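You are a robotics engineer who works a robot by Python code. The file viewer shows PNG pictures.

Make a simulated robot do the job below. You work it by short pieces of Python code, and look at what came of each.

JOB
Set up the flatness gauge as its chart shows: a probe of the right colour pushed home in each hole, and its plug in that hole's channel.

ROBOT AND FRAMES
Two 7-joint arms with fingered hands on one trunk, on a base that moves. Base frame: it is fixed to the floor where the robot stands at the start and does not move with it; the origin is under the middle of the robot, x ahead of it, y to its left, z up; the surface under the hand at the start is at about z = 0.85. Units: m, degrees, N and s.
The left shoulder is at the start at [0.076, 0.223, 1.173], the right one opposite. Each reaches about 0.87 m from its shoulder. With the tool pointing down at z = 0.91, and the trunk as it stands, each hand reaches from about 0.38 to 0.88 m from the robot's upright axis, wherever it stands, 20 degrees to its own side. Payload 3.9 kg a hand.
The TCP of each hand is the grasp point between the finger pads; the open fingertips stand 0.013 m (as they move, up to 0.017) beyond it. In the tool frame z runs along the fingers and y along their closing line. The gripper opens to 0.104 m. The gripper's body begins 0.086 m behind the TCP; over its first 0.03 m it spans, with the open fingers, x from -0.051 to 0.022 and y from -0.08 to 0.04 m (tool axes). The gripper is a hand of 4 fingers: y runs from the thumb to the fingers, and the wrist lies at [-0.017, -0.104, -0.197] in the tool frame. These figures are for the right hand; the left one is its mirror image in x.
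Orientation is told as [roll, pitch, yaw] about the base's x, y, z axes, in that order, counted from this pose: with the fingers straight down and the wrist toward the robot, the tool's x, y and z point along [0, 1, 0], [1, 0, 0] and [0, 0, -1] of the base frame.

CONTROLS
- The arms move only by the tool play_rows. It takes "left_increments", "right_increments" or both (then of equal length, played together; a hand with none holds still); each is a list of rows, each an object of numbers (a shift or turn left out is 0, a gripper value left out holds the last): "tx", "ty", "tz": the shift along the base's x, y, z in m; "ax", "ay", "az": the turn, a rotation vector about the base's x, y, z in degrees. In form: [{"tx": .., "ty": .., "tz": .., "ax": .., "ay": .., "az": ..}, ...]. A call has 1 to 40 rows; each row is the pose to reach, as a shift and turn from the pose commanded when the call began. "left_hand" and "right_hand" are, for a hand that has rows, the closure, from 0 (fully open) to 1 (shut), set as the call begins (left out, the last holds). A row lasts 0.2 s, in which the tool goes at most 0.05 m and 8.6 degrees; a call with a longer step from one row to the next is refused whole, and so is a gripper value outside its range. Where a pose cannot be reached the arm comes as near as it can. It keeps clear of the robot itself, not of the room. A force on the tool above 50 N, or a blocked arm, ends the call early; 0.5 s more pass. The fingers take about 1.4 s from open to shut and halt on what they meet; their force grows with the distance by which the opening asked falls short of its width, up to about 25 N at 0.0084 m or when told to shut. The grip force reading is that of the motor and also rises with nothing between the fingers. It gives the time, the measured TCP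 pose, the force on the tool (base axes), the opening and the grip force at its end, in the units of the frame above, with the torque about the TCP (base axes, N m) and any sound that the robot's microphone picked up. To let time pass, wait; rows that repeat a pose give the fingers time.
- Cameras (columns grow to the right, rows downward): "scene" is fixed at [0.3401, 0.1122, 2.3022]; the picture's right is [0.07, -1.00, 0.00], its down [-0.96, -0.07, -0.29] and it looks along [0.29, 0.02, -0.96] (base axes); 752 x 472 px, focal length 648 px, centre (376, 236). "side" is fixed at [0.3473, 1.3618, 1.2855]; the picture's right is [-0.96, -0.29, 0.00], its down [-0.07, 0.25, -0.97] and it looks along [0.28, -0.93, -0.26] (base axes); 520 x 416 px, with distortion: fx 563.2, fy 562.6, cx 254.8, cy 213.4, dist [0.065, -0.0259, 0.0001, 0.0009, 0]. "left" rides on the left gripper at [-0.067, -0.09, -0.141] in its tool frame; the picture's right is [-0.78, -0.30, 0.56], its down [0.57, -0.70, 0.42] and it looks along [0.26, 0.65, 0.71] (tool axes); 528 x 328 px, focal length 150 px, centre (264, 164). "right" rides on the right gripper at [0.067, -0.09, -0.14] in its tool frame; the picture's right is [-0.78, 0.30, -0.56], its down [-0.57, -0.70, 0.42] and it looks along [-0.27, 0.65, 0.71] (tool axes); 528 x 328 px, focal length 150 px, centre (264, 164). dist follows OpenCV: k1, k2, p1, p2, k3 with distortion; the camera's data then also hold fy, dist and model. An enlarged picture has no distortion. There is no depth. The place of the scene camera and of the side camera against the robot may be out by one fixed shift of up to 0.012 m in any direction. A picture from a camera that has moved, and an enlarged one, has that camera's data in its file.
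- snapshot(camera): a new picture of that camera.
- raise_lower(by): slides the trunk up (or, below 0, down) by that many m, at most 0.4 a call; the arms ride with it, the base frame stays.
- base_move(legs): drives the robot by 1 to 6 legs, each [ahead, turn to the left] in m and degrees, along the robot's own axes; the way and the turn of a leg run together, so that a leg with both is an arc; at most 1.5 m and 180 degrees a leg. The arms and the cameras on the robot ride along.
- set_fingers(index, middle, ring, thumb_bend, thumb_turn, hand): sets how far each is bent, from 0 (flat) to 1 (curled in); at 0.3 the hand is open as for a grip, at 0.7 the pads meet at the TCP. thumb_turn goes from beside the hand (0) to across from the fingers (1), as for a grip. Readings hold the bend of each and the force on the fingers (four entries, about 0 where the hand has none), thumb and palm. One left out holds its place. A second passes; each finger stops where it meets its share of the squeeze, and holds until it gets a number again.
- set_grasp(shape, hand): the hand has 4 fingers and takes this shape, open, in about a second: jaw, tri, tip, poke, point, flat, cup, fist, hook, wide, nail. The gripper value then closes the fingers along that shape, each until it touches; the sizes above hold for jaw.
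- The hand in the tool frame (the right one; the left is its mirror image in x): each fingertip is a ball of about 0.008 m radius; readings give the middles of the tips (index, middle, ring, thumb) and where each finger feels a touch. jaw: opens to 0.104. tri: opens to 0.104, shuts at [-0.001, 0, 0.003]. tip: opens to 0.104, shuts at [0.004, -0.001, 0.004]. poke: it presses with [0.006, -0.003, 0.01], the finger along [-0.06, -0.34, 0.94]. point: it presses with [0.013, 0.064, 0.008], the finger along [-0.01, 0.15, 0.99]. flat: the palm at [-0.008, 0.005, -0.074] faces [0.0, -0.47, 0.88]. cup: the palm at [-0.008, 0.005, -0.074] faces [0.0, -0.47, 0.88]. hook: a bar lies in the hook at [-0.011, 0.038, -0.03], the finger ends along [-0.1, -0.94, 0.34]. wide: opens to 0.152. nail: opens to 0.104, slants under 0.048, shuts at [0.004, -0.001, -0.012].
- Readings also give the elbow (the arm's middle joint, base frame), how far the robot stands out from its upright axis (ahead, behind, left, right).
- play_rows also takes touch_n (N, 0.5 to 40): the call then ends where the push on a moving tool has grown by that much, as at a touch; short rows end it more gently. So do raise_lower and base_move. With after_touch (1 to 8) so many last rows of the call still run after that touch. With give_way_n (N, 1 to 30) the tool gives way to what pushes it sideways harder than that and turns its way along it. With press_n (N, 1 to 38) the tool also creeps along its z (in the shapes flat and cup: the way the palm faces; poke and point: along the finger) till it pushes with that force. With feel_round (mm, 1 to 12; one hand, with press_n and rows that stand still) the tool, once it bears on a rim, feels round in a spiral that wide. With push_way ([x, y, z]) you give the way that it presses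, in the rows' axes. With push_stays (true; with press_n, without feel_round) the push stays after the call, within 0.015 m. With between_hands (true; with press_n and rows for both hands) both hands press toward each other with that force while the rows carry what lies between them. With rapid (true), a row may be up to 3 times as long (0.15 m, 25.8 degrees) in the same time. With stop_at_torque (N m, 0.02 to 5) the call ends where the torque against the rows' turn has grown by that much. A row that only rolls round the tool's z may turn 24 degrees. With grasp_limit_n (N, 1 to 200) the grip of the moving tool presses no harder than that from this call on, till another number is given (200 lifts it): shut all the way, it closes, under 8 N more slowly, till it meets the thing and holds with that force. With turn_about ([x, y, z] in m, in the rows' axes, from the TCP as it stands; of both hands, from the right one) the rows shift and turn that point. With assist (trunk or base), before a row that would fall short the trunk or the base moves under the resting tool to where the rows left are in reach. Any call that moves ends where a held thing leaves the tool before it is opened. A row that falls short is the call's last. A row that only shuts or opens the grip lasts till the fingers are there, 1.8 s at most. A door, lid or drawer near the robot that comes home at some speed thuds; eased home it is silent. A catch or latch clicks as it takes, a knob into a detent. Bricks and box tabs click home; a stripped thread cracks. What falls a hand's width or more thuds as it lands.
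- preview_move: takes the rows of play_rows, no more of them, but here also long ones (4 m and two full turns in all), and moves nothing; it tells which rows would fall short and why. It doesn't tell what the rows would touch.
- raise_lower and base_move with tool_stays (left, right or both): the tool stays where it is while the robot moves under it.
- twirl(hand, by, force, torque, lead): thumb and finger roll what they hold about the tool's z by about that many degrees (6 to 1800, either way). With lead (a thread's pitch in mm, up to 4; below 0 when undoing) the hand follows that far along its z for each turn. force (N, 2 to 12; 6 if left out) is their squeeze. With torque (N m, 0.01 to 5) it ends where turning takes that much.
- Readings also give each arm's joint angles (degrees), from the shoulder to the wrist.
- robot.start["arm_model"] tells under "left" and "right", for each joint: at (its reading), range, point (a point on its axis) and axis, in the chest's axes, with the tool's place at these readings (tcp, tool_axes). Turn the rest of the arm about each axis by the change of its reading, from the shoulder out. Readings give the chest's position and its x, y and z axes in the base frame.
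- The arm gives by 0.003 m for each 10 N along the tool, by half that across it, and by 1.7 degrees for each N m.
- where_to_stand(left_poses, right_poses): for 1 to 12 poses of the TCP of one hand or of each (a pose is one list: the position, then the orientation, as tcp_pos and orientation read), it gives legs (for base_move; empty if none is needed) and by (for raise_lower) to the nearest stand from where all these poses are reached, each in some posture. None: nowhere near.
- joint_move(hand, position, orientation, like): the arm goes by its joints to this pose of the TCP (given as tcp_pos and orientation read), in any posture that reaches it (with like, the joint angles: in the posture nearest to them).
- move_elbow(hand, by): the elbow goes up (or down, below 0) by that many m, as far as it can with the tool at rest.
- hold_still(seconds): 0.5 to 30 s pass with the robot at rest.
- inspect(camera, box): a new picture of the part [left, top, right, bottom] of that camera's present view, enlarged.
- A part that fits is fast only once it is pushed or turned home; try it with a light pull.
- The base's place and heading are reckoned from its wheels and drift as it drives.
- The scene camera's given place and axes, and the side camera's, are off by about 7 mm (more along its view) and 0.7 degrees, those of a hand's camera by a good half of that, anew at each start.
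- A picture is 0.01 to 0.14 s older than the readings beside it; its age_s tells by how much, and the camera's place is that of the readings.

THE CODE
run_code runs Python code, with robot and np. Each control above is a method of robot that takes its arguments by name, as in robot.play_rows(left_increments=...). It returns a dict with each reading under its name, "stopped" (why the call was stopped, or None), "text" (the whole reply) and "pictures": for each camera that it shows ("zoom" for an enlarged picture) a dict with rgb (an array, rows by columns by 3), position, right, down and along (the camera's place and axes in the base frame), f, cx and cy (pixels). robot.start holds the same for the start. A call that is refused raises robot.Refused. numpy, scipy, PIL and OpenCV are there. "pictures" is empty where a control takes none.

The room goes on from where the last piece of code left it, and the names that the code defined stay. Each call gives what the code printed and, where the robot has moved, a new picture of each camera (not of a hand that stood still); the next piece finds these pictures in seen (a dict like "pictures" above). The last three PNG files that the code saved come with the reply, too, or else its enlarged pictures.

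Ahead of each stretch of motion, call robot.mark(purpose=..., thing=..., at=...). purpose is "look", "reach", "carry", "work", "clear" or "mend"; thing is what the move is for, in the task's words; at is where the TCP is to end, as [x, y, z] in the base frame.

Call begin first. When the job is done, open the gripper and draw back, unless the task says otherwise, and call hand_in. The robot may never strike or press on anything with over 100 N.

Request:
begin()

```text
The code runs in /workdir/runs/start0.
time_s: 0.0
left_tcp_pos: [0.4919, 0.355, 1.1152]
left_orientation: [0.0, 0.0, 0.0]
left_wrist_force: [1.1, 0.5, -0.3]
left_wrist_torque: [0.02, 0.0, 0.04]
left_grip_width: 0.1037
left_finger_force: 0.0
left_shape: jaw
left_bend: [0.3, 0.3, 0.3, 0.3, 0.98]
left_finger forces: [0.1, 0.1, 0.1, 0.0, 0.0, 0.1]
left_fingertips: [[-0.0122, 0.0592, 0.0038], [0.0104, 0.0596, 0.0043], [0.0358, 0.0595, 0.0004], [-0.0002, -0.0595, 0.0004]]
left_joint angles: [17.3, 62.7, 16.5, 130.0, 64.2, -102.8, 32.8]
left_elbow: [0.1607, 0.4794, 1.0635]
right_tcp_pos: [0.5025, -0.049, 1.1617]
right_orientation: [-0.1, 0.0, 0.0]
right_wrist_force: [0.7, 0.2, -0.8]
right_wrist_torque: [0.05, 0.04, -0.01]
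right_grip_width: 0.1035
right_finger_force: 0.1
right_shape: jaw
right_bend: [0.3, 0.3, 0.3, 0.3, 0.98]
right_finger forces: [0.0, 0.0, 0.0, 0.0, 0.0, 0.0]
right_fingertips: [[0.0122, 0.0588, 0.0028], [-0.011, 0.0598, 0.004], [-0.0357, 0.0596, -0.0002], [-0.0001, -0.0603, 0.0009]]
right_joint angles: [87.0, 58.7, -47.5, 107.4, -107.2, 98.3, -117.3]
right_elbow: [0.3224, -0.383, 1.2505]
trunk travel left (down, up): [-0.625, 0.315]
robot x, y, heading: [-0.0006, -0.0017, 0.1]
stands out: [0.58, 0.235, 0.559, 0.455]
chest position: [-0.0002, 0.0004, 1.1734]
chest axes: [[1.0, 0.0, -0.0002], [0.0, 1.0, -0.0001], [0.0002, 0.0001, 1.0]]
at 0 s; pictures: scene, right, left, side
```

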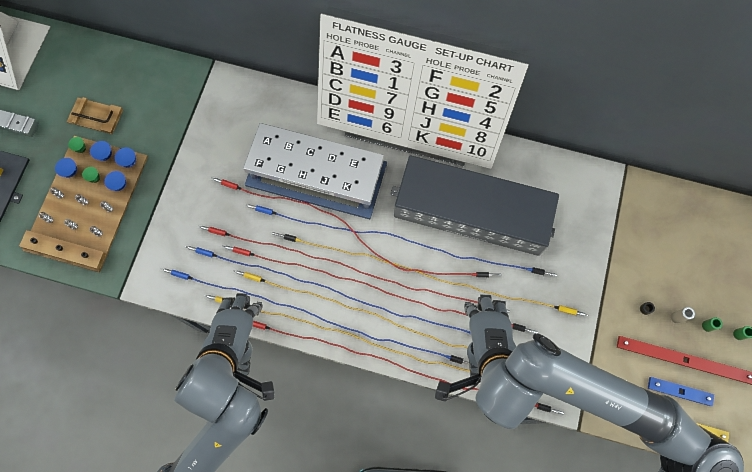

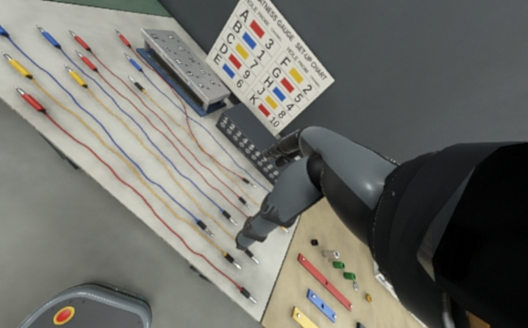

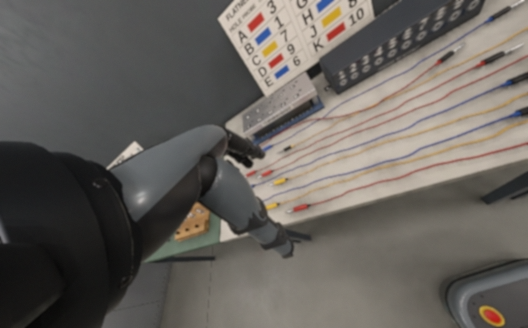

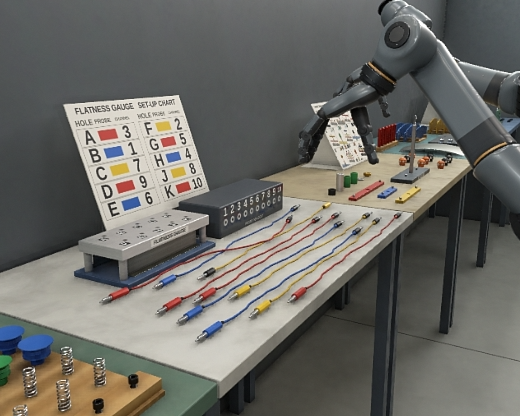

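```python
import numpy as np, cv2
from PIL import Image
print(robot.start.keys())
for k,v in robot.start['pictures'].items():
    print(k,{a:b for a,b in v.items() if a!='rgb'})
print(robot.start['arm_model'])
r=robot.inspect(camera='scene',box=[300,0,540,170])
r=robot.inspect(camera='scene',box=[235,110,395,230])
r=robot.inspect(camera='scene',box=[385,145,570,265])
print(r['text'])
```

```text
dict_keys(['stopped', 'text', 'time_s', 'left_tcp_pos', 'left_orientation', 'left_wrist_force', 'left_wrist_torque', 'left_grip_width', 'left_finger_force', 'left_shape', 'left_bend', 'left_finger forces', 'left_fingertips', 'left_joint angles', 'left_elbow', 'right_tcp_pos', 'right_orientation', 'right_wrist_force', 'right_wrist_torque', 'right_grip_width', 'right_finger_force', 'right_shape', 'right_bend', 'right_finger forces', 'right_fingertips', 'right_joint angles', 'right_elbow', 'trunk travel left (down, up)', 'robot x, y, heading', 'stands out', 'chest position', 'chest axes', 'pictures', 'arm_model'])
scene {'position': array([0.3401, 0.1122, 2.3022]), 'right': array([ 0.0687, -0.9976,  0.    ]), 'down': array([-0.9557, -0.0659, -0.2869]), 'along': array([ 0.2862,  0.0197, -0.958 ]), 'f': 648.4, 'cx': 376.0, 'cy': 236.0, 'age_s': 0.104}
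right {'position': array([0.4128, 0.0178, 1.3029]), 'right': array([ 0.295 , -0.7742,  0.5599]), 'down': array([-0.701 , -0.5736, -0.4238]), 'along': array([ 0.6493, -0.2675, -0.7119]), 'f': 149.9, 'cx': 264.0, 'cy': 164.0, 'age_s': 0.048}
left {'position': array([0.4011, 0.2868, 1.258 ]), 'right': array([-0.2954, -0.7759, -0.5573]), 'down': array([-0.7023,  0.5719, -0.4239]), 'along': array([ 0.6476,  0.2662, -0.7139]), 'f': 149.9, 'cx': 264.0, 'cy': 164.0, 'age_s': 0.035}
side {'position': array([0.3473, 1.3618, 1.2855]), 'right': array([-0.9583, -0.2858,  0.    ]), 'down': array([-0.0733,  0.2457, -0.9666]), 'along': array([ 0.2763, -0.9262, -0.2564]), 'f': 563.2, 'cx': 254.8, 'cy': 213.4, 'fy': 562.6, 'dist': array([ 0.065 , -0.0259,  0.0001,  0.0009,  0.    ]), 'model': 'radial', 'age_s': 0.081}
{'left': {'at': [17.31, 62.72, 16.5, 129.98, 64.23, -102.82, 32.77], 'range': [[-66.0, 170.0], [-23.0, 147.0], [-147.0, 147.0], [2.0, 144.0], [-164.0, 164.0], [-115.0, 115.0], [-172.0, 172.0]], 'point': [[0.0698, 0.1534, 0.0001], [0.0759, 0.2227, 0.001], [0.094, 0.299, -0.0361], [0.1617, 0.4784, -0.1074], [0.2397, 0.4419, -0.0341], [0.3871, 0.3713, 0.1413], [0.4202, 0.3713, 0.0974]], 'axis': [[0.0001, -0.9553, -0.2956], [0.9547, -0.0879, 0.2844], [-0.2085, -0.8794, 0.428], [0.4748, -0.4736, -0.7418], [-0.5213, 0.5278, -0.6706], [-0.4322, -0.8408, -0.3258], [-0.6019, 0.0, 0.7986]], 'slides': [False, False, False, False, False, False, False], 'tcp': [0.4915, 0.3545, -0.0552], 'tool_axes': [[0.0, 1.0, 0.0], [1.0, 0.0, 0.0001], [0.0001, 0.0, -1.0]]}, 'right': {'at': [87.04, 58.74, -47.51, 107.44, -107.22, 98.32, -117.3], 'range': [[-66.0, 170.0], [-23.0, 147.0], [-147.0, 147.0], [2.0, 144.0], [-164.0, 164.0], [-115.0, 115.0], [-172.0, 172.0]], 'point': [[0.0698, -0.1536, 0.0001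], [0.0903, -0.2174, 0.0187], [0.1551, -0.2734, 0.0325], [0.322, -0.3825, 0.0783], [0.3779, -0.2985, 0.1293], [0.398, -0.0665, 0.1865], [0.4311, -0.0665, 0.1426]], 'axis': [[-0.0001, -0.9554, 0.2954], [-0.0515, -0.295, -0.9541], [0.7474, -0.645, 0.1592], [-0.4095, -0.2586, 0.8749], [0.2752, 0.8793, 0.3887], [-0.7096, 0.4586, -0.535], [0.602, 0.0001, -0.7985]], 'slides': [False, False, False, False, False, False, False], 'tcp': [0.5025, -0.0497, -0.01], 'tool_axes': [[-0.0002, 1.0, 0.0], [1.0, 0.0002, 0.0003], [0.0003, 0.0, -1.0]]}}
3.93 times; it has an f, cx and cy of its own
at 0 s; pictures: 002_zoom.png, 003_zoom.png, 004_zoom.png
```

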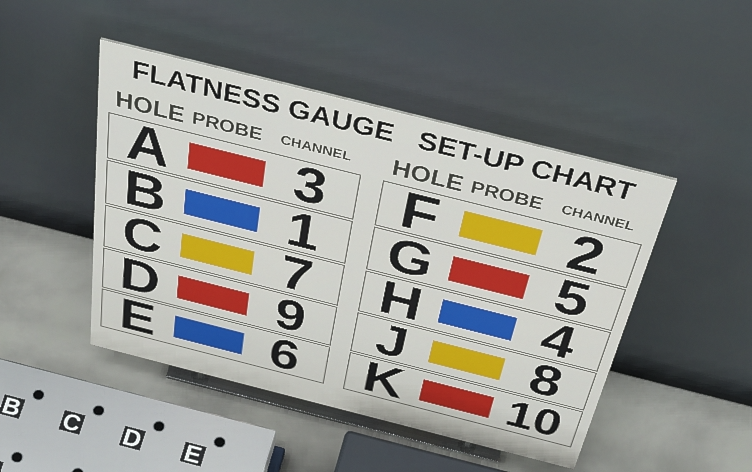

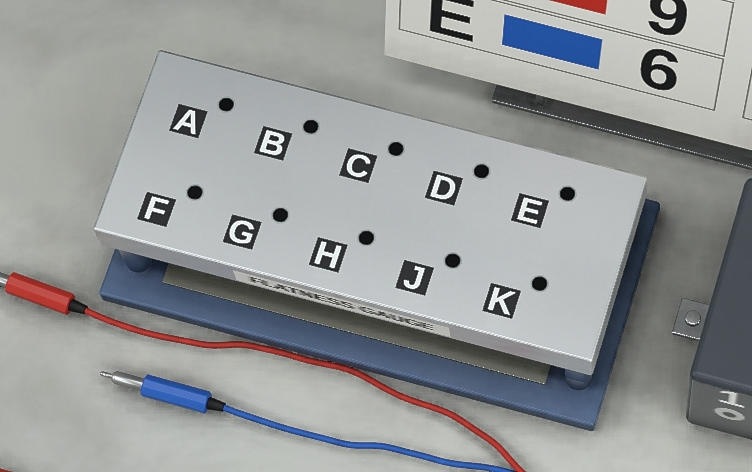

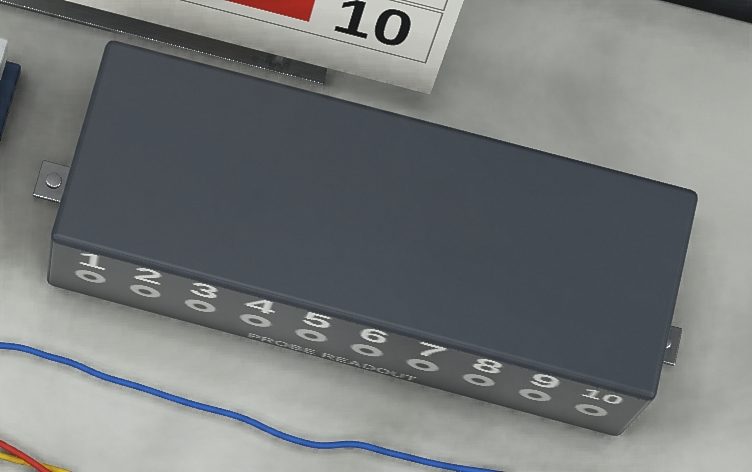

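```python
r=robot.inspect(camera='scene',box=[150,165,390,345])
r=robot.inspect(camera='scene',box=[370,230,610,425])
r=robot.inspect(camera='side',box=[60,170,420,360])
```

```text
at 0 s; pictures: 005_zoom.png, 006_zoom.png, 007_zoom.png
```

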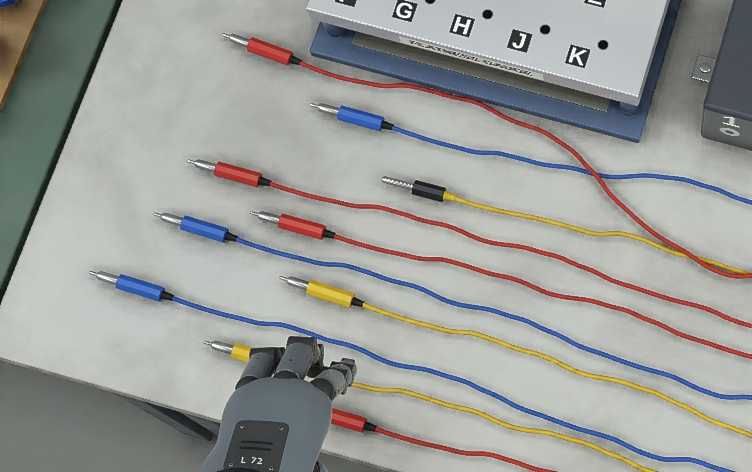

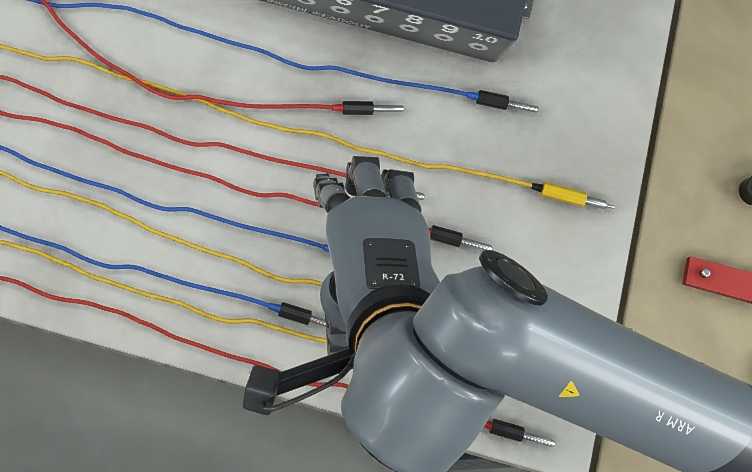

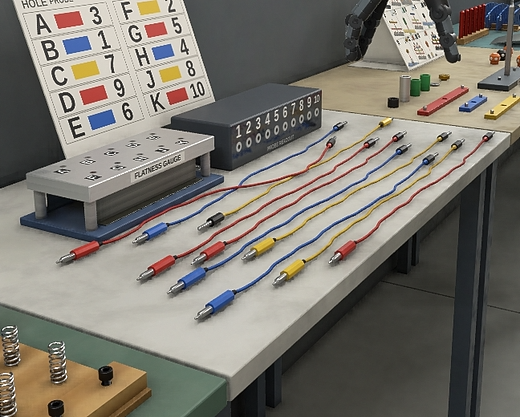

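```python
r=robot.inspect(camera='side',box=[90,260,260,350])
r=robot.inspect(camera='side',box=[200,170,320,250])
r=robot.inspect(camera='side',box=[65,195,225,300])
```

```text
at 0 s; pictures: 008_zoom.png, 009_zoom.png, 010_zoom.png
```

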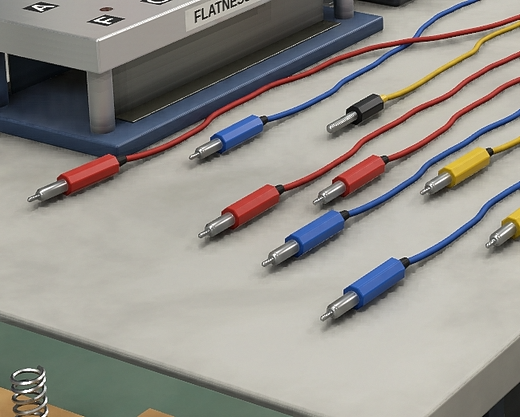

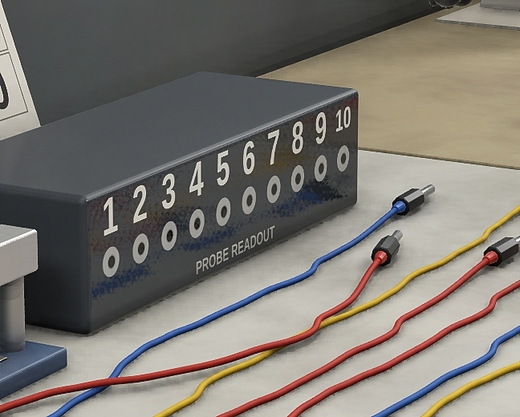

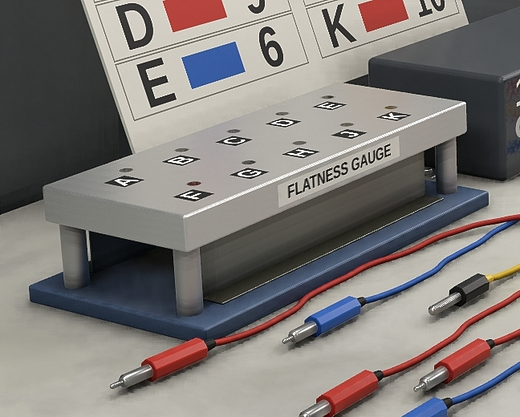

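```python
import time, pickle, os
def zoom(cam,box):
    r=robot.inspect(camera=cam,box=[int(b) for b in box]); p=r['pictures']['zoom']; return p
def save(img,name):
    Image.fromarray(np.ascontiguousarray(img).astype(np.uint8)).save(name)
Z={}
Z['s_probe1']=zoom('scene',[200,165,325,243])
Z['s_probe2']=zoom('scene',[155,215,280,293])
Z['s_plug1']=zoom('scene',[465,250,590,328])
for k,v in Z.items(): print(k,v['rgb'].shape,{a:b for a,b in v.items() if a!='rgb'})
print(os.getcwd(), os.listdir('.'))
```

```text
s_probe1 (472, 752, 3) {'position': array([0.3401, 0.1122, 2.3022]), 'right': array([ 0.0687, -0.9976,  0.    ]), 'down': array([-0.9557, -0.0659, -0.2869]), 'along': array([ 0.2862,  0.0197, -0.958 ]), 'f': 3900.8, 'cx': 1058.8, 'cy': 428.5, 'age_s': 0.104}
s_probe2 (472, 752, 3) {'position': array([0.3401, 0.1122, 2.3022]), 'right': array([ 0.0687, -0.9976,  0.    ]), 'down': array([-0.9557, -0.0659, -0.2869]), 'along': array([ 0.2862,  0.0197, -0.958 ]), 'f': 3900.8, 'cx': 1329.5, 'cy': 127.7, 'age_s': 0.104}
s_plug1 (472, 752, 3) {'position': array([0.3401, 0.1122, 2.3022]), 'right': array([ 0.0687, -0.9976,  0.    ]), 'down': array([-0.9557, -0.0659, -0.2869]), 'along': array([ 0.2862,  0.0197, -0.958 ]), 'f': 3900.8, 'cx': -535.4, 'cy': -82.8, 'age_s': 0.104}
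/workdir/runs/start0 ['now.json', '.link', '.new', '.mark', '.shown', 'printed.txt', 'pics']
at 0 s; pictures: 011_zoom.png, 012_zoom.png, 013_zoom.png
```

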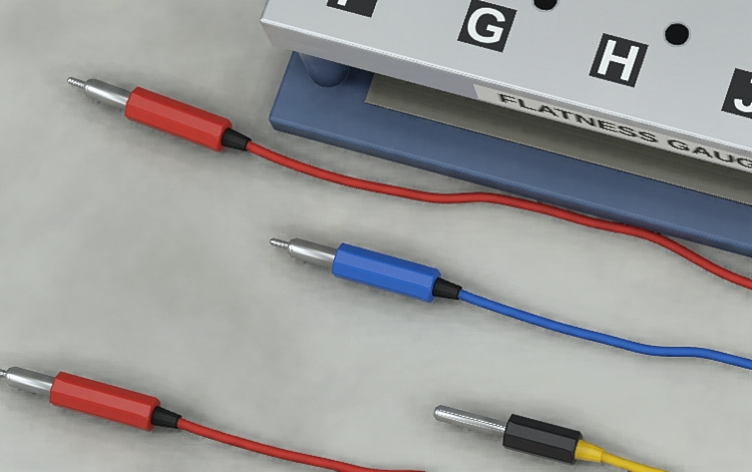

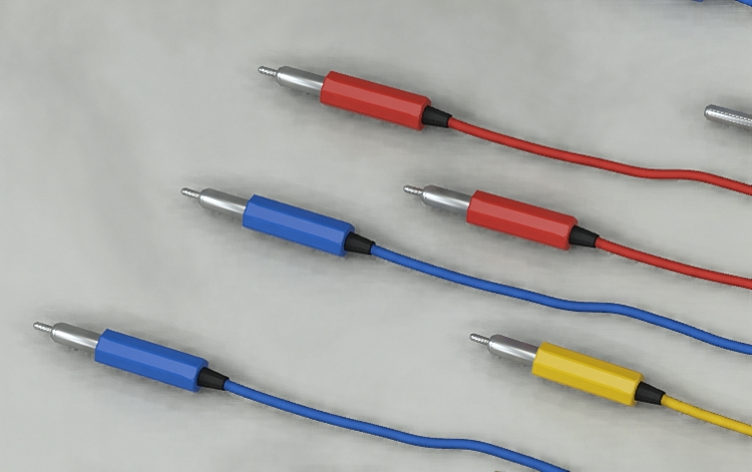

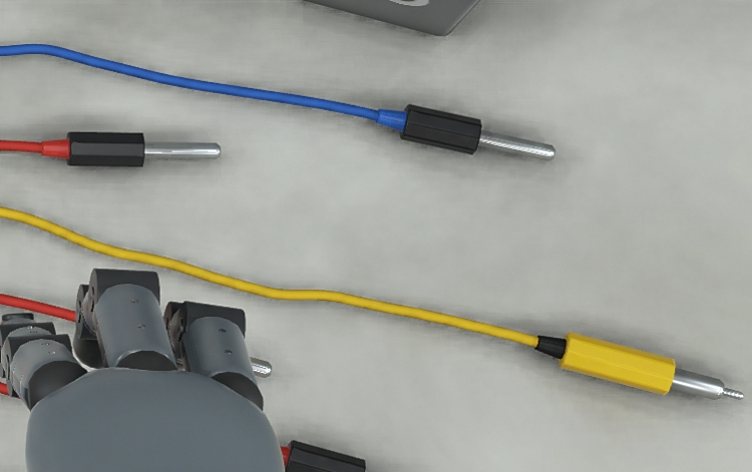

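```python
Z['s_gauge']=zoom('scene',[255,122,380,200])
Z['d_gauge']=zoom('side',[90,200,190,280])
Z['d_sock']=zoom('side',[210,175,297,245])
```

```text
at 0 s; pictures: 014_zoom.png, 015_zoom.png, 016_zoom.png
```

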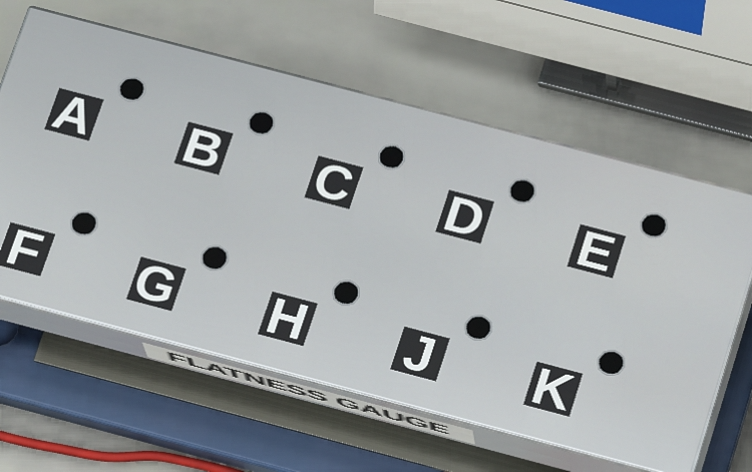

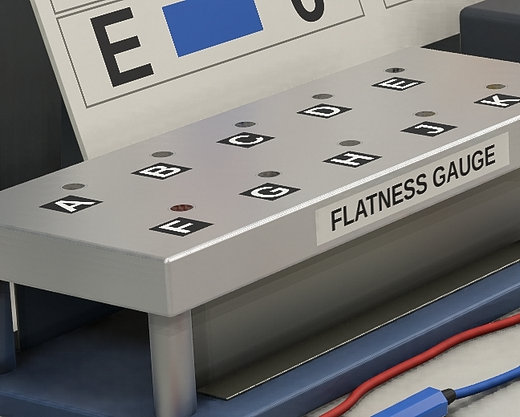

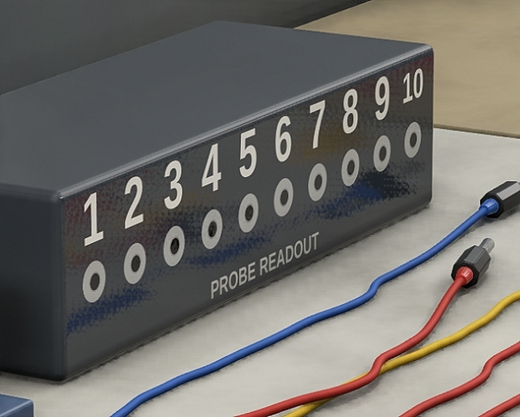

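```python
Z['l_gauge']=zoom('left',[232,70,332,145])
Z['l_sock']=zoom('left',[320,0,490,105])
Z['r_sock']=zoom('right',[205,105,305,190])
```

```text
at 0 s; pictures: 017_zoom.png, 018_zoom.png, 019_zoom.png
```

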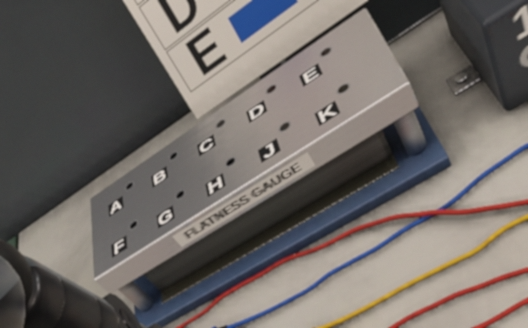

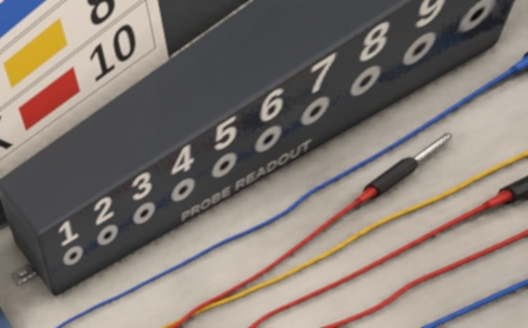

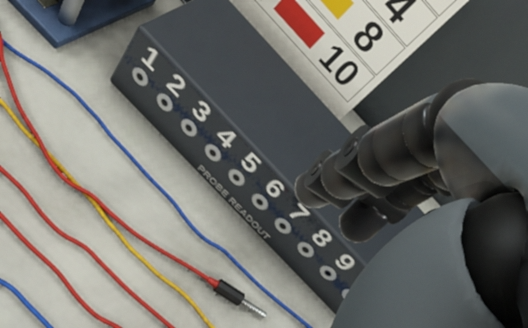

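```python
Z['r_gauge']=zoom('right',[130,20,250,120])
Z['s_sock1']=zoom('scene',[385,180,510,258])
Z['s_sock2']=zoom('scene',[450,185,575,263])
```

```text
at 0 s; pictures: 020_zoom.png, 021_zoom.png, 022_zoom.png
```

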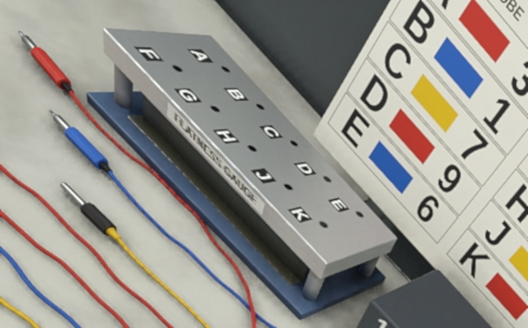

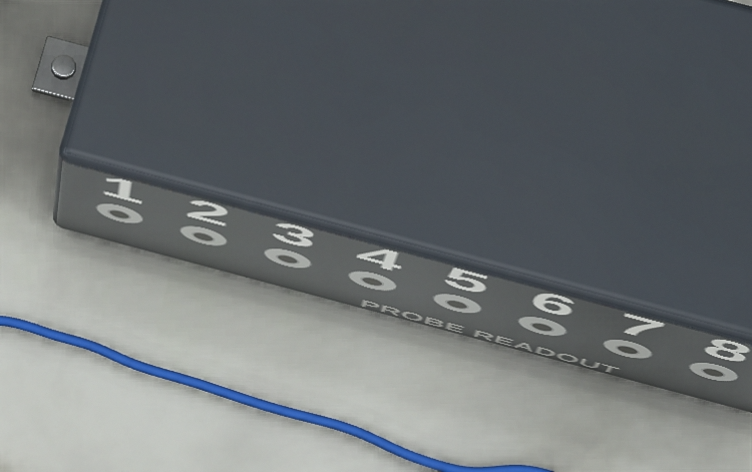

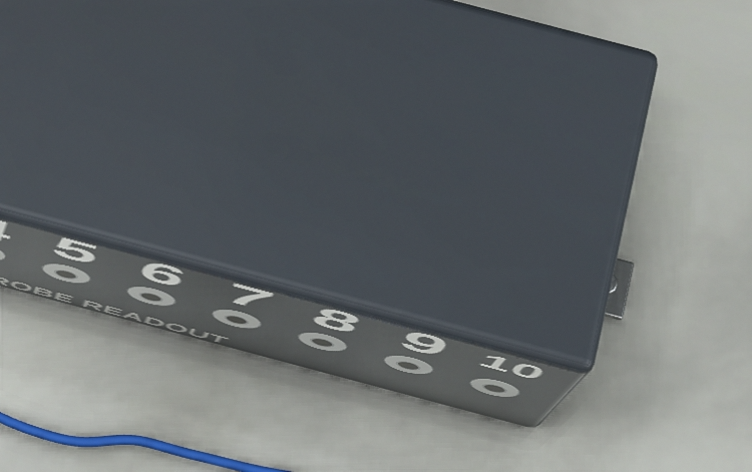

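```python
from scipy.spatial.transform import Rotation as Rot
from scipy.optimize import least_squares
def camR(p):
    R=np.stack([p['right'],p['down'],p['along']],1).astype(float)
    U,_,Vt=np.linalg.svd(R); return U@Vt
def ray(p,u,v):
    d=camR(p)@np.array([(u-p['cx'])/p['f'],(v-p['cy'])/p.get('fy',p['f']),1.0]); return np.array(p['position'],float),d/np.linalg.norm(d)
def onz(p,u,v,z):
    o,d=ray(p,u,v); return o+d*(z-o[2])/d[2]
def proj(p,X):
    c=(np.asarray(X,float)-p['position'])@camR(p)
    return np.stack([p['cx']+p['f']*c[...,0]/c[...,2],p['cy']+p.get('fy',p['f'])*c[...,1]/c[...,2]],-1)
def tri(rays):
    A=np.zeros((3,3));b=np.zeros(3)
    for o,d in rays:
        M=np.eye(3)-np.outer(d,d);A+=M;b+=M@o
    X=np.linalg.solve(A,b)
    return X,[np.linalg.norm(np.cross(X-o,d)) for o,d in rays]
np.set_printoptions(precision=4,suppress=True,linewidth=160)
H='ABCDEFGHJK'
obs={}
obs['s_gauge']=dict(zip(H,[(131.7,89),(261,123),(391.5,157),(522,191),(653.5,225),(83.7,223.3),(214.5,258),(346,292.7),(478,327.7),(610.5,362.7)]))
obs['d_gauge']=dict(zip(H,[(73,186.5),(162,154.5),(245,124.5),(322,96.5),(394.5,70.5),(181.5,208),(268.5,174.5),(350,143),(425,114),(495,87)]))
obs['l_gauge']=dict(zip(H,[(129,186),(173,156),(220.5,124),(271.5,89.5),(326,52),(134,225),(180.5,194.5),(231,161.5),(285,126.5),(343.5,88.5)]))
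obs['r_gauge']=dict(zip(H,[(226,69),(260,108),(294,143.5),(327.5,179),(360,214.5),(177.5,69),(215,109),(252,148.5),(288,187),(323.5,225)]))
S=[str(i) for i in range(1,11)]
obs['d_sock']=dict(zip(S,[(94,282),(135,263.5),(174.5,246),(212,229),(248.5,213),(284,197),(318,182),(350.5,167.5),(382.5,153.5),(413,139.5)]))
obs['l_sock']=dict(zip(S,[(73,256),(107,235),(144,213),(183,189.5),(224.5,165),(268.5,138.5),(315.5,110.5),(365.5,80.5),(419,48.5),(476,14)]))
obs['r_sock']=dict(zip(S[:9],[(140.5,76),(164.5,102),(188.5,127.5),(212,153),(236,177.5),(259.5,201.5),(282.5,225.5),(305.5,249),(328,272.5)]))
obs['s_sock1']=dict(zip(S[:8],[(119.5,213.5),(203.5,236),(288,258.5),(372.5,281),(457,303.5),(542,326),(627.5,349),(713,371.5)]))
obs['s_sock2']=dict(zip(S[4:],[(66,273.5),(151,296),(236.5,319),(322.5,342),(408.5,365),(494.5,388)]))
for n in list(H)+S:
    ks=[k for k in obs if n in obs[k]]
    X,e=tri([ray(Z[k],*obs[k][n]) for k in ks])
    X2,e2=tri([ray(Z[k],*obs[k][n]) for k in ks if k[0] in 'lr']) if n!='10' else (None,None)
    print(n,X,np.array(e)*1000,X2)
```

```text
A [0.9729 0.3727 0.9363] [12.0074  2.995   3.4632 10.9176] [0.9993 0.3763 0.9201]
B [0.9611 0.3224 0.936 ] [11.3104  3.1675  3.0991 10.0592] [0.9845 0.3237 0.9207]
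C [0.9494 0.2722 0.9365] [10.3571  2.9597  3.8042  9.2214] [0.9698 0.2716 0.9228]
D [0.9379 0.2221 0.9368] [9.7638 2.8519 4.3375 8.6039] [0.9558 0.2198 0.9242]
E [0.9264 0.1719 0.937 ] [9.1924 2.8747 4.2933 7.814 ] [0.942  0.1683 0.9254]
F [0.917  0.385  0.9358] [11.7447  2.9664  3.438  10.6823] [0.9405 0.389  0.9199]
G [0.9053 0.3349 0.9361] [10.7408  2.7567  3.423   9.8158] [0.9257 0.3364 0.9219]
H [0.8935 0.2845 0.9365] [10.0143  2.6663  3.5452  9.023 ] [0.9111 0.284  0.9238]
J [0.8819 0.2345 0.9368] [9.0874 2.5724 3.6956 8.2346] [0.8973 0.2327 0.925 ]
K [0.8705 0.1845 0.9369] [8.422  2.537  3.8139 7.5809] [0.8842 0.1815 0.9258]
1 [0.8109 0.0734 0.8987] [2.5386 4.6871 6.382  5.8522] [0.8213 0.069  0.8883]
2 [0.8035 0.042  0.8991] [2.7029 4.3201 5.4302 5.3698] [0.8127 0.0375 0.8894]
3 [0.796  0.0104 0.8993] [2.8255 4.4608 4.631  5.1951] [0.8036 0.006  0.8907]
4 [ 0.7887 -0.0212  0.8994] [2.8711 4.3717 3.6808 5.1611] [ 0.7947 -0.0253  0.8918]
5 [ 0.7824 -0.0521  0.8996] [4.1779 5.349  3.5647 4.1437 4.0924] [ 0.7869 -0.0569  0.8923]
6 [ 0.7753 -0.0838  0.8999] [4.6485 5.5766 2.8618 4.2081 4.1591] [ 0.7788 -0.088   0.8934]
7 [ 0.7683 -0.1155  0.8998] [5.0211 5.7613 2.1325 4.2699 4.2237] [ 0.7708 -0.1191  0.894 ]
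8 [ 0.7614 -0.1473  0.8998] [5.4081 5.9389 1.7243 4.442  4.1804] [ 0.7633 -0.1503  0.8945]
9 [ 0.7529 -0.1788  0.9   ] [4.553  5.2903 2.2685 5.737 ] [ 0.7558 -0.1816  0.8947]
10 [ 0.7455 -0.2107  0.8993] [4.7667 4.603  6.5349] None
at 0 s; pictures: none, as the robot has not moved
```

```python
Z['d_probe']=zoom('side',[180,275,267,345])
Z['d_probe2']=zoom('side',[140,255,227,325])
Z['d_plug']=zoom('side',[318,180,405,250])
def up(p,box,k,name):
    im=p['rgb'][box[1]:box[3],box[0]:box[2]]
    save(cv2.resize(im,None,fx=k,fy=k,interpolation=cv2.INTER_CUBIC),name)
up(Z['d_probe'],[70,200,330,417],3,'a.png')
up(Z['d_probe2'],[250,20,520,200],3,'b.png')
up(Z['d_plug'],[0,80,520,330],2,'c.png')
```

```text
at 0 s; pictures: a.png, b.png, c.png
```

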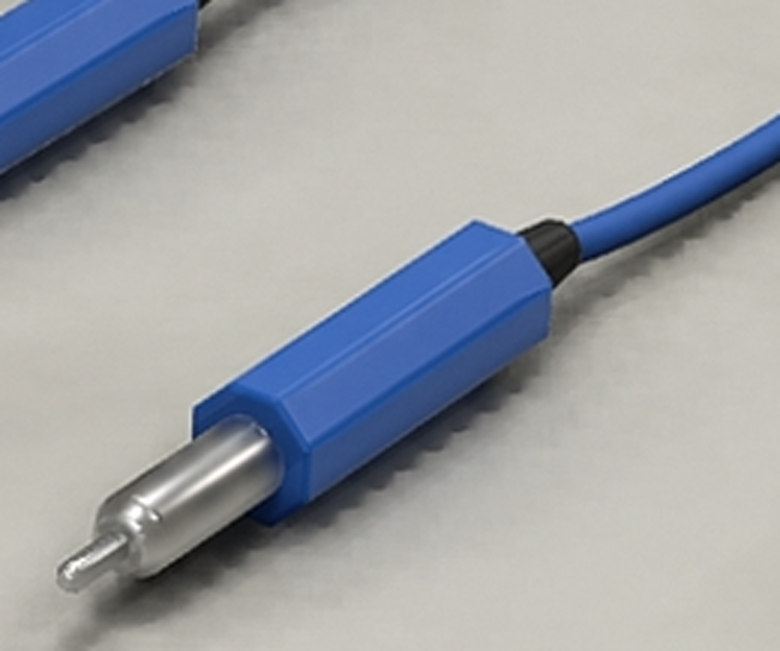

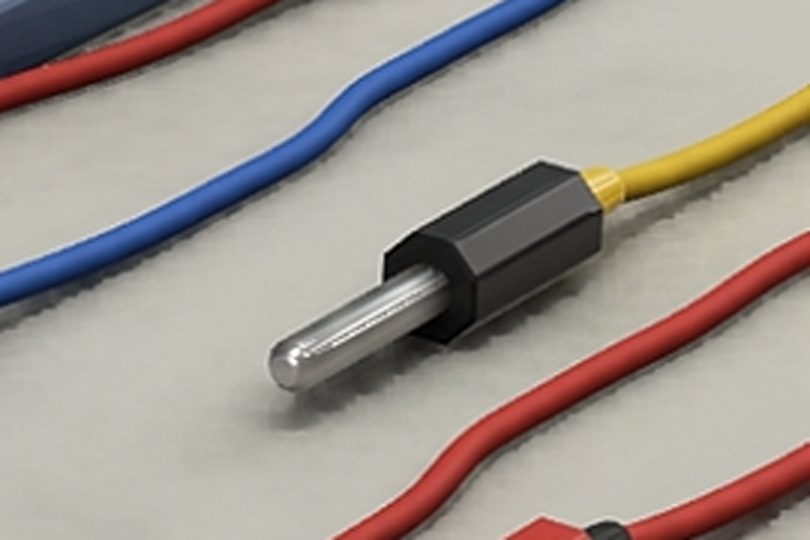

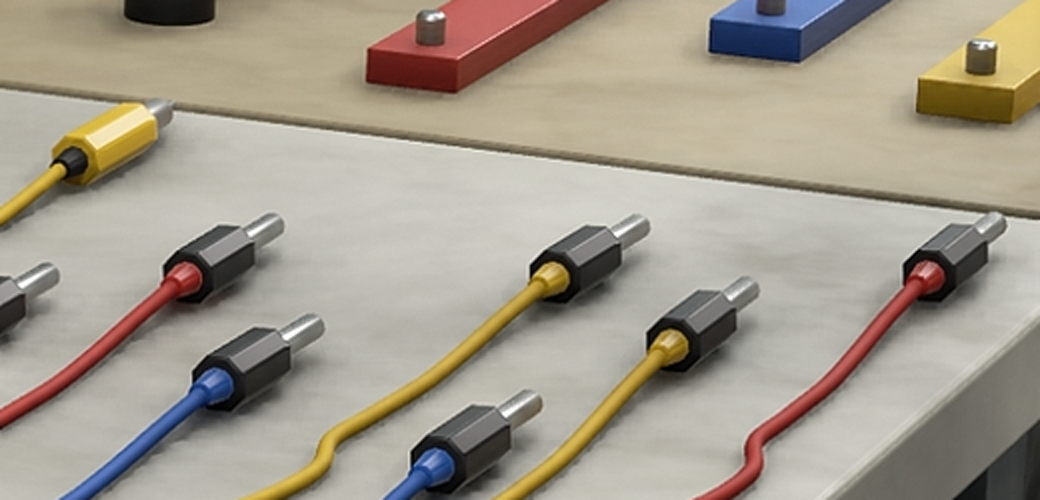

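```python
Z['d_lhand']=zoom('side',[285,85,395,173])
Z['s_lhand']=zoom('scene',[175,275,300,353])
Z['s_rhand']=zoom('scene',[425,280,550,358])
st=robot.start
print(st['left_tcp_pos'],st['right_tcp_pos'])
```

```text
[0.4919, 0.355, 1.1152] [0.5025, -0.049, 1.1617]
at 0 s; pictures: 026_zoom.png, 027_zoom.png, 028_zoom.png
```

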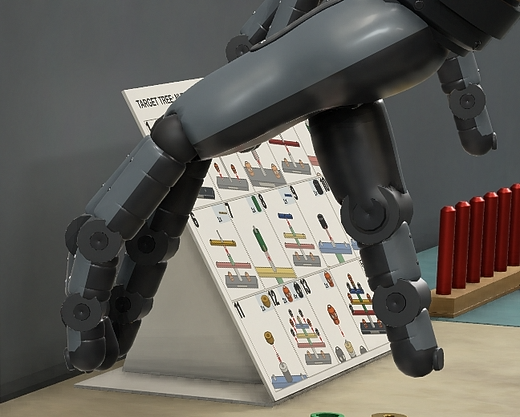

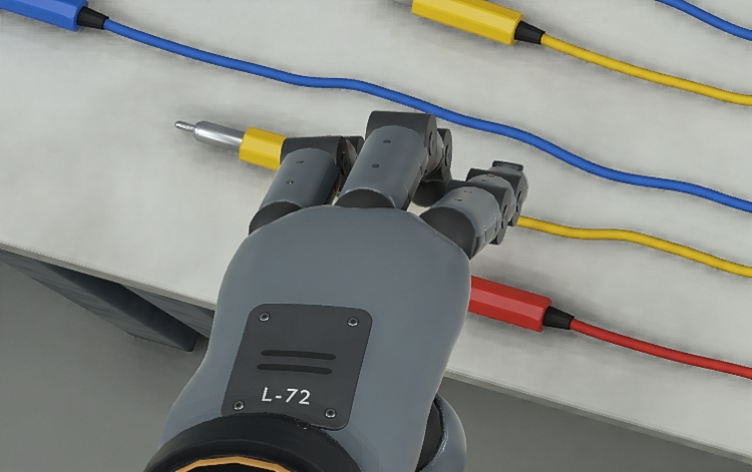

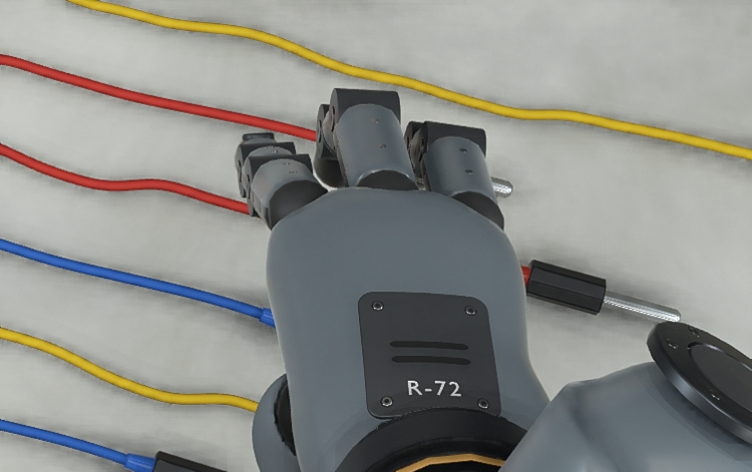

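```python
Z['r_hand']=zoom('right',[210,110,400,270])
Z['l_hand']=zoom('left',[130,110,320,270])
Z['d_all']=zoom('side',[280,0,520,200])
```

```text
at 0 s; pictures: 029_zoom.png, 030_zoom.png, 031_zoom.png
```

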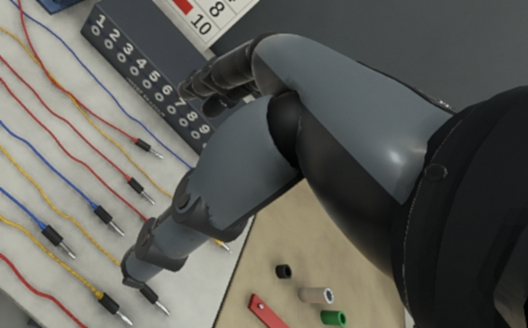

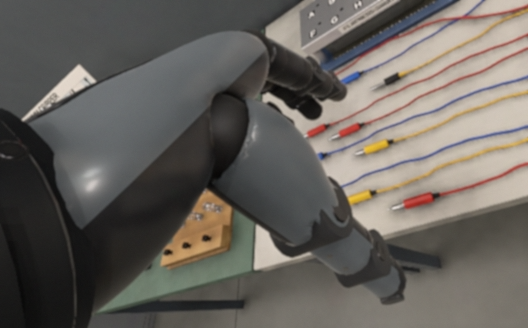

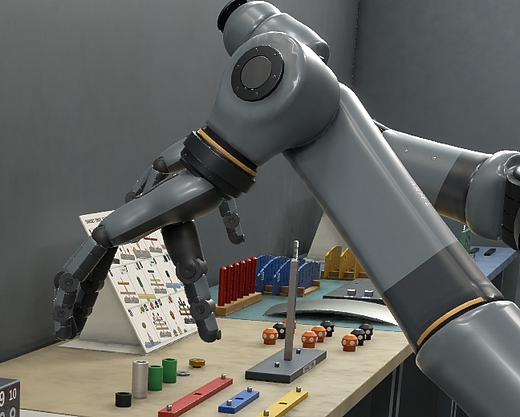

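```python
# extra points: tips of probes / plugs
obs['s_probe1']={'P0':(68,81),'P1':(271,241),'G2':(435,412)}
obs['s_probe2']={'P3':(259,69.5),'P4':(404,189),'P5':(182,191),'P6':(471,337),'P7':(34,325)}
obs['s_plug1']={'G0':(220,150.5),'G1':(555,153),'P2':(744,396)}
obs['s_lhand']={'P8':(175,124)}
obs['s_rhand']={'G4':(680,319),'G3':(512,189)}
Z['d_probe3']=zoom('side',[92,262,179,332])
Z['r_p']=zoom('right',[0,15,150,120])
Z['r_g']=zoom('right',[180,165,290,315])
```

```text
at 0 s; pictures: 032_zoom.png, 033_zoom.png, 034_zoom.png
```

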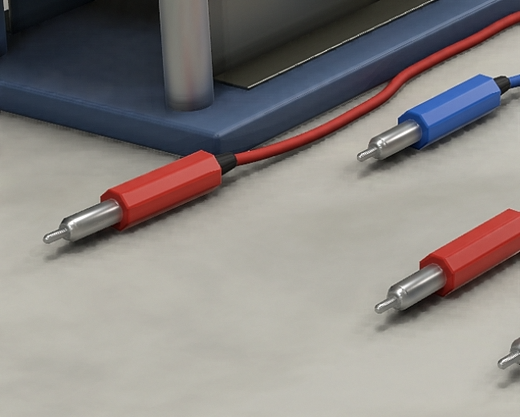

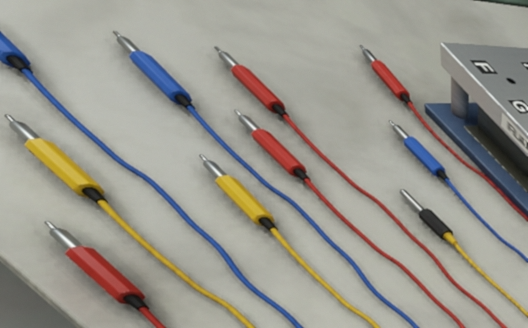

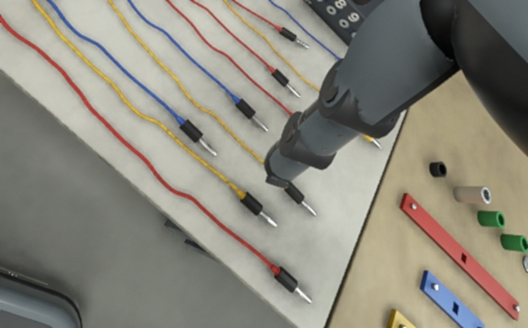

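```python
obs['d_probe3']={'P0':(44,240),'P1':(358,158),'P3':(376,310),'P5':(499,367)}
obs['d_probe']={'P7':(70+60/3,200+580/3)}
obs['d_probe2']={'G2':(250+284/3,20+372/3)}
obs['r_p']={'P0':(361,45),'P1':(390,121),'P3':(215,47),'P4':(236,110),'P5':(113,31.5),'P6':(201,155),'P8':(6,114.5),'P9':(46,222),'G2':(402,190)}
obs['r_g']={'G0':(308,47.5),'G3':(299.5,96),'G5':(267,131),'G7':(215.5,154.5),'G8':(275,225),'G6':(315,214),'G9':(310.5,302.5)}
obs['l_sock']['G0']=(450,135)
obs['r_sock']['G0']=(265,316)
obs['r_gauge'].update({'P0':(20,32),'P1':(52,111.5),'G2':(63,183.5)})
obs['d_plug']={'G3':(279/2,80+222/2),'G4':(54/2,80+272/2),'G5':(319/2,80+323/2),'G6':(645/2,80+223/2),'G7':(537/2,80+400/2),'G8':(754/2,80+287/2),'G9':(1001/2,80+221/2)}
CAMOF={'s':'scene','d':'side','l':'left','r':'right'}
def corr(p,c):
    R=camR(p); R2=R@Rot.from_rotvec(c[3:6]).as_matrix()
    q=dict(p); q['position']=np.array(p['position'])+R@c[:3]; q['right'],q['down'],q['along']=R2.T; return q
def holes_of(g):
    u=np.array([np.cos(g[3]),np.sin(g[3]),0]); v=np.array([-u[1],u[0],0])
    return {h:g[:3]-v*g[4]*(i%5)-u*g[5]*(i//5) for i,h in enumerate(H)}
def socks_of(g):
    v=np.array([-np.sin(g[3]),np.cos(g[3]),0])
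    return {s:g[:3]-v*g[4]*i for i,s in enumerate(S)}
free=sorted({n for k in obs for n in obs[k] if n not in S and n not in list(H)})
def unpack(x):
    C={c:x[6*i:6*i+6] for i,c in enumerate('sdlr')}
    pts={**holes_of(x[24:30]),**socks_of(x[30:35])}
    zt=x[35]
    for i,n in enumerate(free): pts[n]=np.array([x[36+2*i],x[37+2*i],zt+(0.007 if n[0]=='P' else 0.0062)])
    return C,pts,zt
def res(x):
    C,pts,zt=unpack(x); r=[]
    for k in obs:
        q=corr(Z[k],C[k[0]])
        for n,uv in obs[k].items():
            r+=list((proj(q,pts[n])-uv)/(0.6 if n in S or n in list(H) else 1.5))
    for c in 'sd': r+=list(C[c][:3]/0.009)+list(C[c][3:]/np.radians(0.5))
    for c in 'lr': r+=list(C[c][:3]/0.0025)+list(C[c][3:]/np.radians(0.3))
    r.append((zt-0.85)/0.01)
    return np.array(r)
x0=np.zeros(36+2*len(free)); x0[24:30]=[0.97,0.37,0.93,-0.24,0.05,0.056]; x0[30:35]=[0.81,0.07,0.895,-0.24,0.032]; x0[35]=0.85
for i,n in enumerate(free):
    k=[k for k in obs if n in obs[k]][0]; x0[36+2*i:38+2*i]=onz(Z[k],*obs[k][n],0.857)[:2]
sol=least_squares(res,x0,x_scale=0.001)
C,pts,zt=unpack(sol.x)
print(sol.cost,len(sol.fun),zt)
for c in C: print(c,C[c][:3]*1000,np.degrees(C[c][3:]))
print(sol.x[24:30],np.degrees(sol.x[27]),sol.x[30:35],np.degrees(sol.x[33]))
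cov=np.linalg.inv(sol.jac.T@sol.jac); print(np.sqrt(np.diag(cov))[24:36])
for n in pts: print(n,pts[n])
for k in obs:
    q=corr(Z[k],C[k[0]]); print(k,np.round([np.linalg.norm(proj(q,pts[n])-uv) for n,uv in obs[k].items()],1))
```

```text
3955.1396404080647 287 0.8491049857189655
s [ 7.3118 -2.5137 13.896 ] [ 0.0659 -0.0456  0.9225]
d [-2.7434  5.6118 -3.0308] [-0.1759 -0.3145  0.1025]
l [-1.1413 -1.1391  4.7464] [ 0.0601 -0.1034 -0.1222]
r [ 1.6635  2.6253 -5.3891] [ 0.0643 -0.396  -0.3461]
[ 0.9816  0.3748  0.9287 -0.2227  0.0519  0.0578] -12.759565077829176 [ 0.8201  0.0724  0.8884 -0.2238  0.0328] -12.824101711603864
[0.0037 0.0026 0.0028 0.003  0.0003 0.0003 0.003  0.0023 0.003  0.003  0.0002 0.0031]
A [0.9816 0.3748 0.9287]
B [0.9702 0.3242 0.9287]
C [0.9587 0.2736 0.9287]
D [0.9473 0.223  0.9287]
E [0.9358 0.1724 0.9287]
F [0.9253 0.3876 0.9287]
G [0.9138 0.337  0.9287]
H [0.9024 0.2864 0.9287]
J [0.8909 0.2358 0.9287]
K [0.8795 0.1852 0.9287]
1 [0.8201 0.0724 0.8884]
2 [0.8128 0.0404 0.8884]
3 [0.8055 0.0084 0.8884]
4 [ 0.7982 -0.0236  0.8884]
5 [ 0.7909 -0.0557  0.8884]
6 [ 0.7836 -0.0877  0.8884]
7 [ 0.7763 -0.1197  0.8884]
8 [ 0.769  -0.1517  0.8884]
9 [ 0.7618 -0.1837  0.8884]
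10 [ 0.7545 -0.2158  0.8884]
G0 [ 0.7    -0.1531  0.8553]
G1 [ 0.706  -0.2788  0.8553]
G2 [0.7716 0.3763 0.8553]
G3 [ 0.5986 -0.1757  0.8553]
G4 [ 0.5918 -0.2295  0.8553]
G5 [ 0.5494 -0.1453  0.8553]
G6 [ 0.4858 -0.2573  0.8553]
G7 [ 0.4938 -0.0955  0.8553]
G8 [ 0.4553 -0.2055  0.8553]
G9 [ 0.402  -0.2851  0.8553]
P0 [0.9002 0.5342 0.8561]
P1 [0.8376 0.4467 0.8561]
P2 [ 0.6171 -0.3458  0.8561]
P3 [0.7793 0.5503 0.8561]
P4 [0.7343 0.4882 0.8561]
P5 [0.7293 0.5736 0.8561]
P6 [0.6776 0.4559 0.8561]
P7 [0.6742 0.6222 0.8561]
P8 [0.6176 0.515  0.8561]
P9 [0.5681 0.4353 0.8561]
s_gauge [0.6 0.3 0.3 0.1 0.1 0.5 0.2 0.3 0.3 0.2]
d_gauge [0.5 0.3 0.3 0.2 0.3 0.3 0.1 0.5 0.3 1. ]
l_gauge [0.6 0.6 0.4 0.5 0.3 0.3 0.2 0.6 0.2 0.2]
r_gauge [0.8 1.  0.1 0.5 0.3 0.1 0.5 0.3 0.4 0.4 1.3 2.1 0.6]
d_sock [0.7 0.3 0.1 0.3 0.2 0.4 0.3 0.1 0.3 0.4]
l_sock [0.6 0.7 0.2 0.2 0.3 0.5 0.5 0.4 0.1 0.8 0.8]
r_sock [0.7 0.1 0.3 0.9 0.6 0.2 0.2 0.3 0.4 0.9]
s_sock1 [0.2 0.3 0.5 0.4 0.  0.3 0.2 0.7]
s_sock2 [0.1 0.2 0.  0.2 0.  0.4]
s_probe1 [1.4 1.1 0.6]
s_probe2 [1.  0.5 1.5 0.1 1.8]
s_plug1 [0.9 0.  0. ]
s_lhand [0.3]
s_rhand [52.7 53.5]
d_probe3 [0.5 1.  0.8 1.4]
d_probe [1.2]
d_probe2 [0.5]
r_p [0.9 0.4 0.5 0.9 1.  0.4 0.5 0.  0.9]
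r_g [ 0.6 12.9  0.6  0.1  0.3  0.6  0.8]
d_plug [78.3 75.5  0.3  0.6  0.1  0.2  0.5]
at 0 s; pictures: none, as the robot has not moved
```

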